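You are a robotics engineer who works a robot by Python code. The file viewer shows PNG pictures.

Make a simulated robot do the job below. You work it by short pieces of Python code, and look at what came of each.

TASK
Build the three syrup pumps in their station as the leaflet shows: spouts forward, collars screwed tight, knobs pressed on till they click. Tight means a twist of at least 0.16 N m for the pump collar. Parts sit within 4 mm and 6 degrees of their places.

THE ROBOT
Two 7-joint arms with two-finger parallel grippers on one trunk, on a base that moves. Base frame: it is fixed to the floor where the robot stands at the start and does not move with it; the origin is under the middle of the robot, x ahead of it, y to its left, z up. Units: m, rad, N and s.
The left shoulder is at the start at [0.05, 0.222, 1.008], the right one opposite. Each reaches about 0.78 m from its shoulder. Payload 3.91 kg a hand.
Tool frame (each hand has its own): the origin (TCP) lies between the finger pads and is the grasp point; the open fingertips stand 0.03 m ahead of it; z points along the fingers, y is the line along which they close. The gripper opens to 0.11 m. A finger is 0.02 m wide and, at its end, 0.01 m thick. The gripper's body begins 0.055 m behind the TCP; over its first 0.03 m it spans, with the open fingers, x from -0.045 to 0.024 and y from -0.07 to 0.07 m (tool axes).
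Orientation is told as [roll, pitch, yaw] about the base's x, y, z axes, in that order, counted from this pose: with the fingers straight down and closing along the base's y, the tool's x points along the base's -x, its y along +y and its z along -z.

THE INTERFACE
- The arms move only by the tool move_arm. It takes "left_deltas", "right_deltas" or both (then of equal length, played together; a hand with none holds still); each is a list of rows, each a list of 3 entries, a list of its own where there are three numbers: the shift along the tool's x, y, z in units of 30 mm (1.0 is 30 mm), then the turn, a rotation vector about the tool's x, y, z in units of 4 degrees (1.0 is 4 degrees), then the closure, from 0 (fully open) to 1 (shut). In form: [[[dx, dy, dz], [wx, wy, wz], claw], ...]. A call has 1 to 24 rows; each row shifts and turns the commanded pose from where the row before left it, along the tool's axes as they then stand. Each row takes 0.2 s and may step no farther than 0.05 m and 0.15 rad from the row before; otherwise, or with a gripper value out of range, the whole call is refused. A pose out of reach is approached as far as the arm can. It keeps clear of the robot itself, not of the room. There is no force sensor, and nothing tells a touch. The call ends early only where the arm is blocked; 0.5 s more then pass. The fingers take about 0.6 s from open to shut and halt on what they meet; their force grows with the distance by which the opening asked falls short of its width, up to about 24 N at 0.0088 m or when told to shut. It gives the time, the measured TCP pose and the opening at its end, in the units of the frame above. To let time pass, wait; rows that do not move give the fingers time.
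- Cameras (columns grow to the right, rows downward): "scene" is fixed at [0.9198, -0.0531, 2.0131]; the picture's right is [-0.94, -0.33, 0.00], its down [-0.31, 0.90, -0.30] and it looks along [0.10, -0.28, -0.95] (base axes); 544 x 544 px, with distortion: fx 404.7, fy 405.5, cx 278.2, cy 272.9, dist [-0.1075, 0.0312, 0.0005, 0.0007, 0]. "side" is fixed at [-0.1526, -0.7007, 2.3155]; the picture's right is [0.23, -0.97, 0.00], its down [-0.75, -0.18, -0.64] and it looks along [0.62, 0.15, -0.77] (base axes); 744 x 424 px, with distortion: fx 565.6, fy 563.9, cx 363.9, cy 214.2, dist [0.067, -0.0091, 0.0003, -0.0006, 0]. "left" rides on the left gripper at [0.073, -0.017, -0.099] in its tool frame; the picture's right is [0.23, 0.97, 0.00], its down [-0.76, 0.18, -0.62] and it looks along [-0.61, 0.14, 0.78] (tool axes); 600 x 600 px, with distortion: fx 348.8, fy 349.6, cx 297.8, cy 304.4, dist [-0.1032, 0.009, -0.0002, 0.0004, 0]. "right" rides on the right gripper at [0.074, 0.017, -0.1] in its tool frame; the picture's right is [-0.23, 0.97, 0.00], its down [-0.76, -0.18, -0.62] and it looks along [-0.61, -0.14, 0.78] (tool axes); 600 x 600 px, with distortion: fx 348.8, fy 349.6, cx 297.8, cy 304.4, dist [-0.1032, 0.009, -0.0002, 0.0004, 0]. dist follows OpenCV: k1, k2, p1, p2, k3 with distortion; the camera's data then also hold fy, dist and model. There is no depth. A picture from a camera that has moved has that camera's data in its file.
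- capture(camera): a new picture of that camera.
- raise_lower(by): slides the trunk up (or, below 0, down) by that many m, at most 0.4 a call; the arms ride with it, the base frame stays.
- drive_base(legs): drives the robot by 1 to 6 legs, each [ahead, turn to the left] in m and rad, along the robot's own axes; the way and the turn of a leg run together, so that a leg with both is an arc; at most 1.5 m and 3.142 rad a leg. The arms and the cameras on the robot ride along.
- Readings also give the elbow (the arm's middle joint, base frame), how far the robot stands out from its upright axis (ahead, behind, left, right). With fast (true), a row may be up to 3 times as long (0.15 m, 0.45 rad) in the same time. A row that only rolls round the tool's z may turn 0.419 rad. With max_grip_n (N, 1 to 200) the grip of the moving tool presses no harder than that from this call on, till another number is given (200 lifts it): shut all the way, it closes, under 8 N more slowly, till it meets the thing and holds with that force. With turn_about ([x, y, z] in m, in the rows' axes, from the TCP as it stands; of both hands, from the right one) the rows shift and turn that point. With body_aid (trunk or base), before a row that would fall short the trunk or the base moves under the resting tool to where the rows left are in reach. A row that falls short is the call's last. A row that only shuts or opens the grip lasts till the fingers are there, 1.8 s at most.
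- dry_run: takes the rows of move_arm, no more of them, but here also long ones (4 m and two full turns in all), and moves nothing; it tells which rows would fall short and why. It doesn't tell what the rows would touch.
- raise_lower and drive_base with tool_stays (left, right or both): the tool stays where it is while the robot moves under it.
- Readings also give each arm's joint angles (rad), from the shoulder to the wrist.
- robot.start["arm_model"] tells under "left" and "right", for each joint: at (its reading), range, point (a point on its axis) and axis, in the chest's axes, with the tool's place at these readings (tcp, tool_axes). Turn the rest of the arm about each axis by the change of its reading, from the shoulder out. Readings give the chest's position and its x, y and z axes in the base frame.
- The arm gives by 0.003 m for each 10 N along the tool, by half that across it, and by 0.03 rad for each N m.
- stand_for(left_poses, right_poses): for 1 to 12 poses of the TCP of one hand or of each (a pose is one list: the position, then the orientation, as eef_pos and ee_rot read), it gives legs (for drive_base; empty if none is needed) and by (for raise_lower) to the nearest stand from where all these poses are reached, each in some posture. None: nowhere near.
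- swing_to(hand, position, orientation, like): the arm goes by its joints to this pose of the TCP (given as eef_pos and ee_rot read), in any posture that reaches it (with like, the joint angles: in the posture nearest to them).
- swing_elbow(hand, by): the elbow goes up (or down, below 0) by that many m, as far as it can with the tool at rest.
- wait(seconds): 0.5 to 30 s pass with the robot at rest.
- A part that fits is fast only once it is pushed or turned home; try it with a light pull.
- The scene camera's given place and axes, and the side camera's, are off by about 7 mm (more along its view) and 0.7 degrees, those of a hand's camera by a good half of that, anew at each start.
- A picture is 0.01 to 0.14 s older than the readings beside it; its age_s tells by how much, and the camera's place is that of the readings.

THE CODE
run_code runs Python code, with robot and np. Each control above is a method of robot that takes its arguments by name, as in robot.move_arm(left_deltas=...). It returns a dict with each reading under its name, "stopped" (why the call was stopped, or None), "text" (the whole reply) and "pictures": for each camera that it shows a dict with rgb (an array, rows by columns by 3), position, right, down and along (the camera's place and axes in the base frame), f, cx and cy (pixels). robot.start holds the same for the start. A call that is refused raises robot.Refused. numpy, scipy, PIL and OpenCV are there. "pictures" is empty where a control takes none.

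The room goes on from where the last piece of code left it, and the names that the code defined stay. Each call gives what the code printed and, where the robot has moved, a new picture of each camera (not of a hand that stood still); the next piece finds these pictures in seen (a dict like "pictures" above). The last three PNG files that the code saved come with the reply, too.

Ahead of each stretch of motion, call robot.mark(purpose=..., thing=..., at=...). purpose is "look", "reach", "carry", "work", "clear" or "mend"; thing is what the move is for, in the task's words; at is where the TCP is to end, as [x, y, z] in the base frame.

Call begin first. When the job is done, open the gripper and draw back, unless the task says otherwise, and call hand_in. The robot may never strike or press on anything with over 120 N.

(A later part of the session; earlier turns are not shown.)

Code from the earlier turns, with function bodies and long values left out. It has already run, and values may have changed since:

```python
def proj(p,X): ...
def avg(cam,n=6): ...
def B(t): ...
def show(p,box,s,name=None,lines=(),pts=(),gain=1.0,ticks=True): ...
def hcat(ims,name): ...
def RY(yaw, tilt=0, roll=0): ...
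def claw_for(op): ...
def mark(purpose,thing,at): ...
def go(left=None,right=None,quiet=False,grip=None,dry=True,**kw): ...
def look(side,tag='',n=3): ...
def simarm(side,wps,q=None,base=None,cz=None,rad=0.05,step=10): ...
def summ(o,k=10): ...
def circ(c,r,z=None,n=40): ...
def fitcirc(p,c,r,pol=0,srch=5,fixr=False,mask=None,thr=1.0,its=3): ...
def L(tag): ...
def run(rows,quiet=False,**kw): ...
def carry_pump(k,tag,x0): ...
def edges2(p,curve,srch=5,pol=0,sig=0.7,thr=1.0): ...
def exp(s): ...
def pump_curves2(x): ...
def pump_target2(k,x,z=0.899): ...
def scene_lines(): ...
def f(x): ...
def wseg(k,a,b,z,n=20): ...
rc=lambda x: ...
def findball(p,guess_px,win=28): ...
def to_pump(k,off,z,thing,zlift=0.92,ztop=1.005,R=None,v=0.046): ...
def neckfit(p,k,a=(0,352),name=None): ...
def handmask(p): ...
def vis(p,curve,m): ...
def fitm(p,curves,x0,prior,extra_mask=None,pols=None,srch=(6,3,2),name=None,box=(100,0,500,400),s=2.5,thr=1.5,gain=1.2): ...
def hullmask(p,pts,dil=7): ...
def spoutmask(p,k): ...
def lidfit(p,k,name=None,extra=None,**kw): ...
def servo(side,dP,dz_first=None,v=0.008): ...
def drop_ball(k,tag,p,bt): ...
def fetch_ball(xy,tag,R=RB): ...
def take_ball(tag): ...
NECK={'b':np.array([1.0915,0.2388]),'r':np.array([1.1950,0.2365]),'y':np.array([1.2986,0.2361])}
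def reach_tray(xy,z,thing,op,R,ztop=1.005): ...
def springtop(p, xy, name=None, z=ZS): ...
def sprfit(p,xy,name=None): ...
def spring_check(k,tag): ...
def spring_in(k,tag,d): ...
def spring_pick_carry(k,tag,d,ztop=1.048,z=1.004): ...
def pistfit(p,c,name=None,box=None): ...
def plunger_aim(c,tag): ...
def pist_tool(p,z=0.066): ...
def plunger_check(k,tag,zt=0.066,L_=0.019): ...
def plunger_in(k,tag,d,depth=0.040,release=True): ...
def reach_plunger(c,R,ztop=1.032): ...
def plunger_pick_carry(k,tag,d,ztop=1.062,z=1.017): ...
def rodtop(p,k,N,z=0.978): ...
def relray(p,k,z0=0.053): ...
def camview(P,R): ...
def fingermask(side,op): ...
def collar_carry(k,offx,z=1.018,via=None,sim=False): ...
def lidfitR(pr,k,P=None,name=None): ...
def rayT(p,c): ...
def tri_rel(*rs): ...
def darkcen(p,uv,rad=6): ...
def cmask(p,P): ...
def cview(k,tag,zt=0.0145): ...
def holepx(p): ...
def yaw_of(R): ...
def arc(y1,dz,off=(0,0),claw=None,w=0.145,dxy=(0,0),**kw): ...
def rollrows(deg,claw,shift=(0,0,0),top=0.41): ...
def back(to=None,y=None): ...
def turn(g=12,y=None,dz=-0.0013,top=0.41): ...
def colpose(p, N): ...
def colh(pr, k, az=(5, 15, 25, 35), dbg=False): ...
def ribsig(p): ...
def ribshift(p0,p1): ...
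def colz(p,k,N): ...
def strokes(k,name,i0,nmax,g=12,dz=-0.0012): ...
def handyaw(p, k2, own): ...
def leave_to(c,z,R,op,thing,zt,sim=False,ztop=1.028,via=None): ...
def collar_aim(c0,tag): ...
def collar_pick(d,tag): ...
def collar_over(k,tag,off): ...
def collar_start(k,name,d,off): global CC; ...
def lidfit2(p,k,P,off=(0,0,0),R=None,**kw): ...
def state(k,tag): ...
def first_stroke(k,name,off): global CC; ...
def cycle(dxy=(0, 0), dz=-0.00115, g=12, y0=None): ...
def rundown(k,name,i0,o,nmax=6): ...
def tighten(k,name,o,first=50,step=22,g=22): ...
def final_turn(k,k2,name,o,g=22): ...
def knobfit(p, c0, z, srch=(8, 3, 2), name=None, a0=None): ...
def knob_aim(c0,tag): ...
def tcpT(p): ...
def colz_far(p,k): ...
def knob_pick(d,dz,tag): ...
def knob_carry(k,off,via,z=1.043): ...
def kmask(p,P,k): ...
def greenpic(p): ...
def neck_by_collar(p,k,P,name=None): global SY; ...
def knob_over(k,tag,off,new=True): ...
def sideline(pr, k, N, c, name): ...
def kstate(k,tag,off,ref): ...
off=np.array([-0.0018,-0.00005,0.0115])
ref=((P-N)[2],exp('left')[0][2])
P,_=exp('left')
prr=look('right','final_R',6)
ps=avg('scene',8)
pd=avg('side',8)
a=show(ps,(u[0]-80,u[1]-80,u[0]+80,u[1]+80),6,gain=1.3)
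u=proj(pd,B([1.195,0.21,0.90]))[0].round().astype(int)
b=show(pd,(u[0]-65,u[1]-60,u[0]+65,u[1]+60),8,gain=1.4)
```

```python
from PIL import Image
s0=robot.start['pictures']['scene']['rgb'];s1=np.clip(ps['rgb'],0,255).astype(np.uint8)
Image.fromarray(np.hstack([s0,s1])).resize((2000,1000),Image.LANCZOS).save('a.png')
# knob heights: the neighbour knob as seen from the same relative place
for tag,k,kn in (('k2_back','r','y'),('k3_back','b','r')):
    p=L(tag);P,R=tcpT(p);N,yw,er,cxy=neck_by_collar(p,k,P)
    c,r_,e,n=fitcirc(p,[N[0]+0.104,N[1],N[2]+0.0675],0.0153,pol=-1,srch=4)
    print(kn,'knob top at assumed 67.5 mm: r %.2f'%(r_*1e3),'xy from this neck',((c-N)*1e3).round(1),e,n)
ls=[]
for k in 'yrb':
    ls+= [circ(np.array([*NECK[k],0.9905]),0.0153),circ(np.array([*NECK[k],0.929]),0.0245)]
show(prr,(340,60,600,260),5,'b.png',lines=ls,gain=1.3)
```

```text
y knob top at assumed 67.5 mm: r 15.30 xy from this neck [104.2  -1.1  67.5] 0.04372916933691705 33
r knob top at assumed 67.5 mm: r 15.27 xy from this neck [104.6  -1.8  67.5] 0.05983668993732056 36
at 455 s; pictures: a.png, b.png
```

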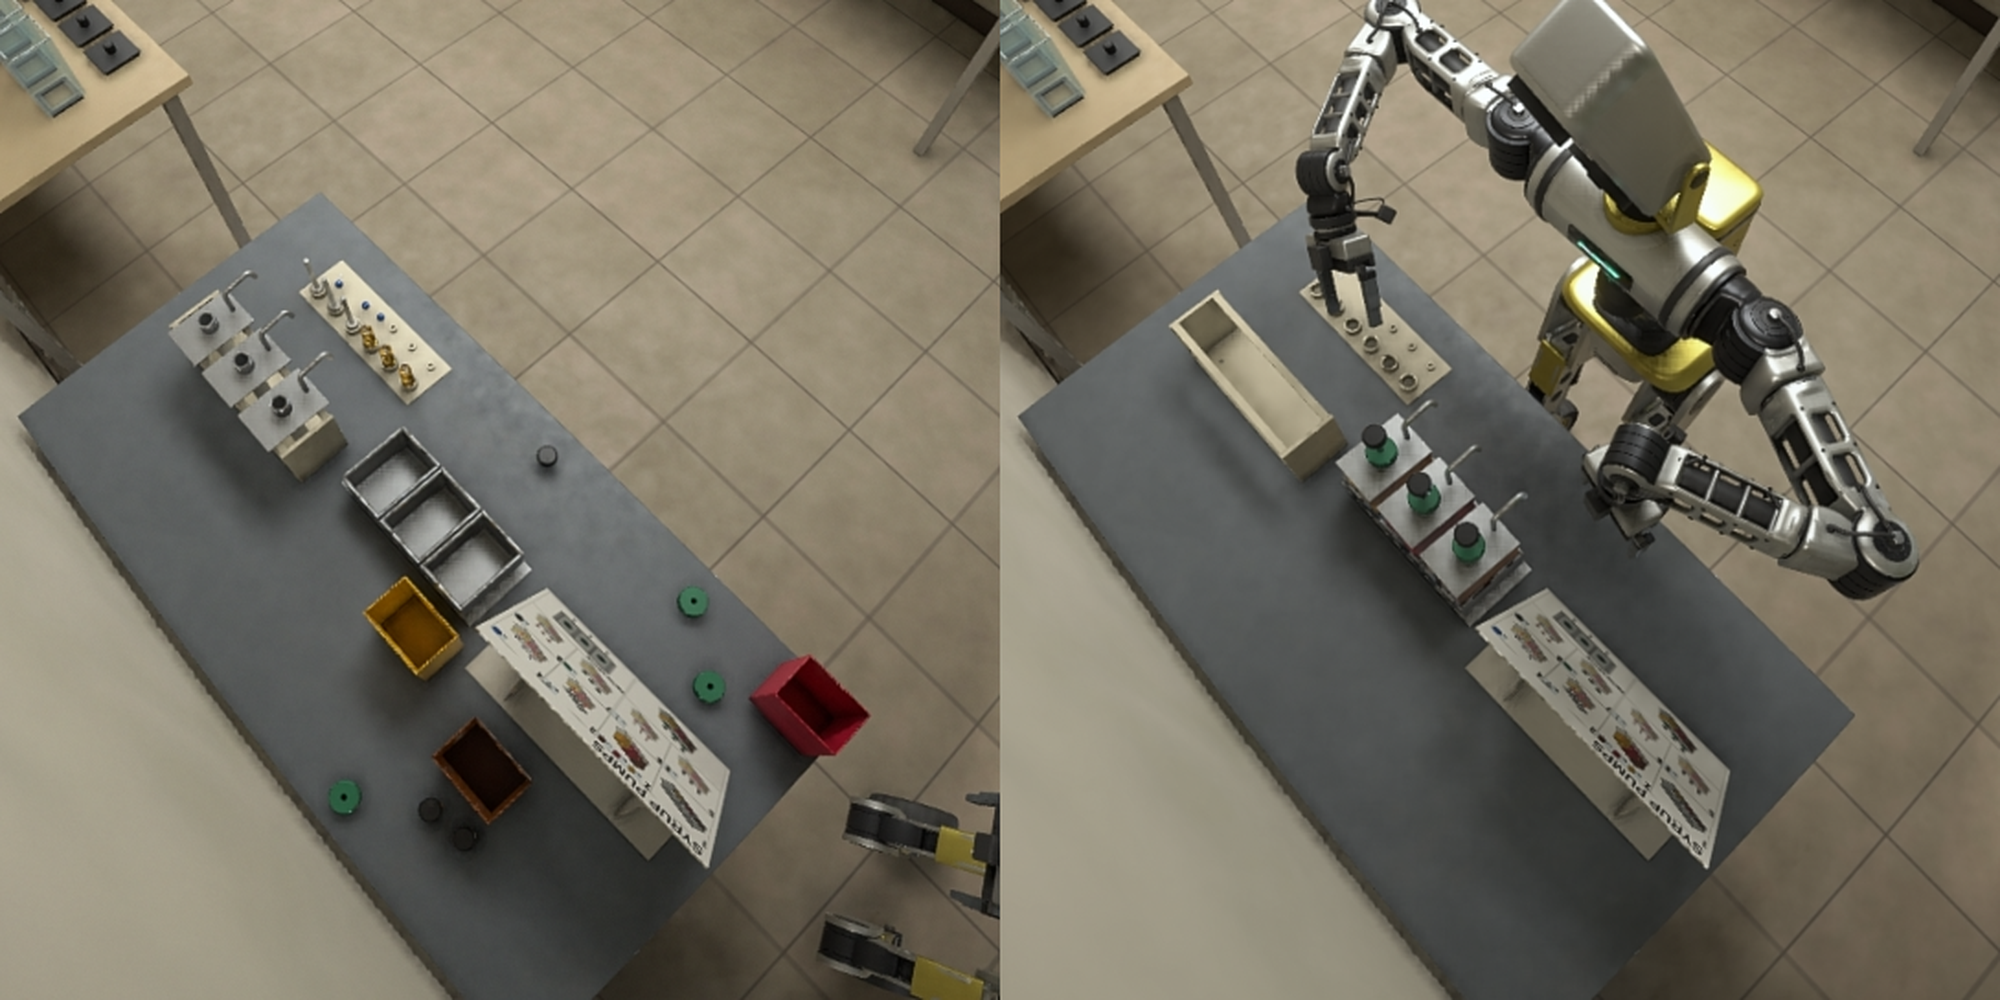

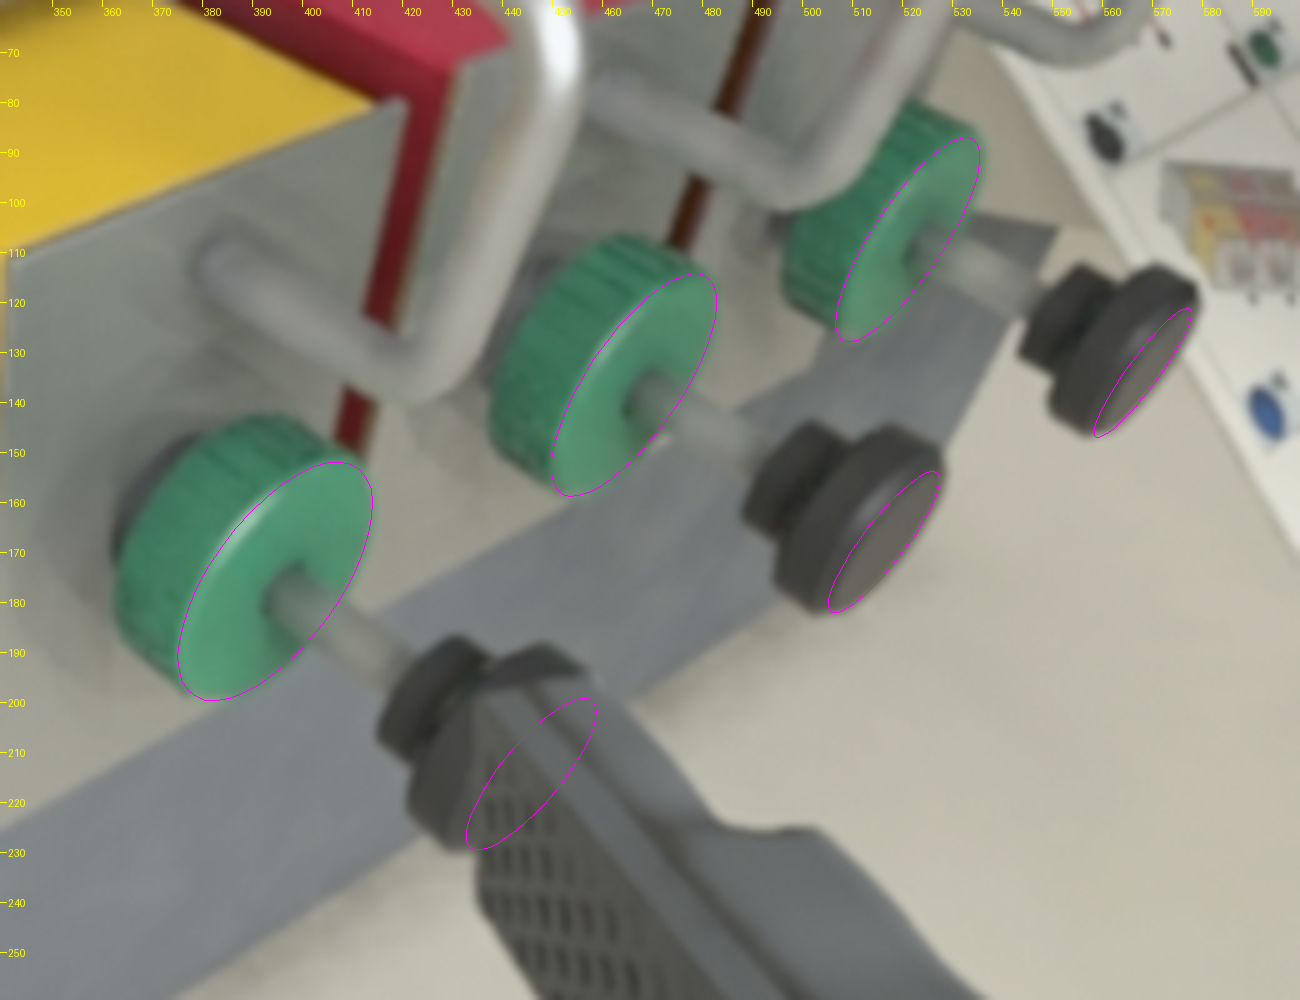

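Request:
hand_in()

```text
Handed in.
```

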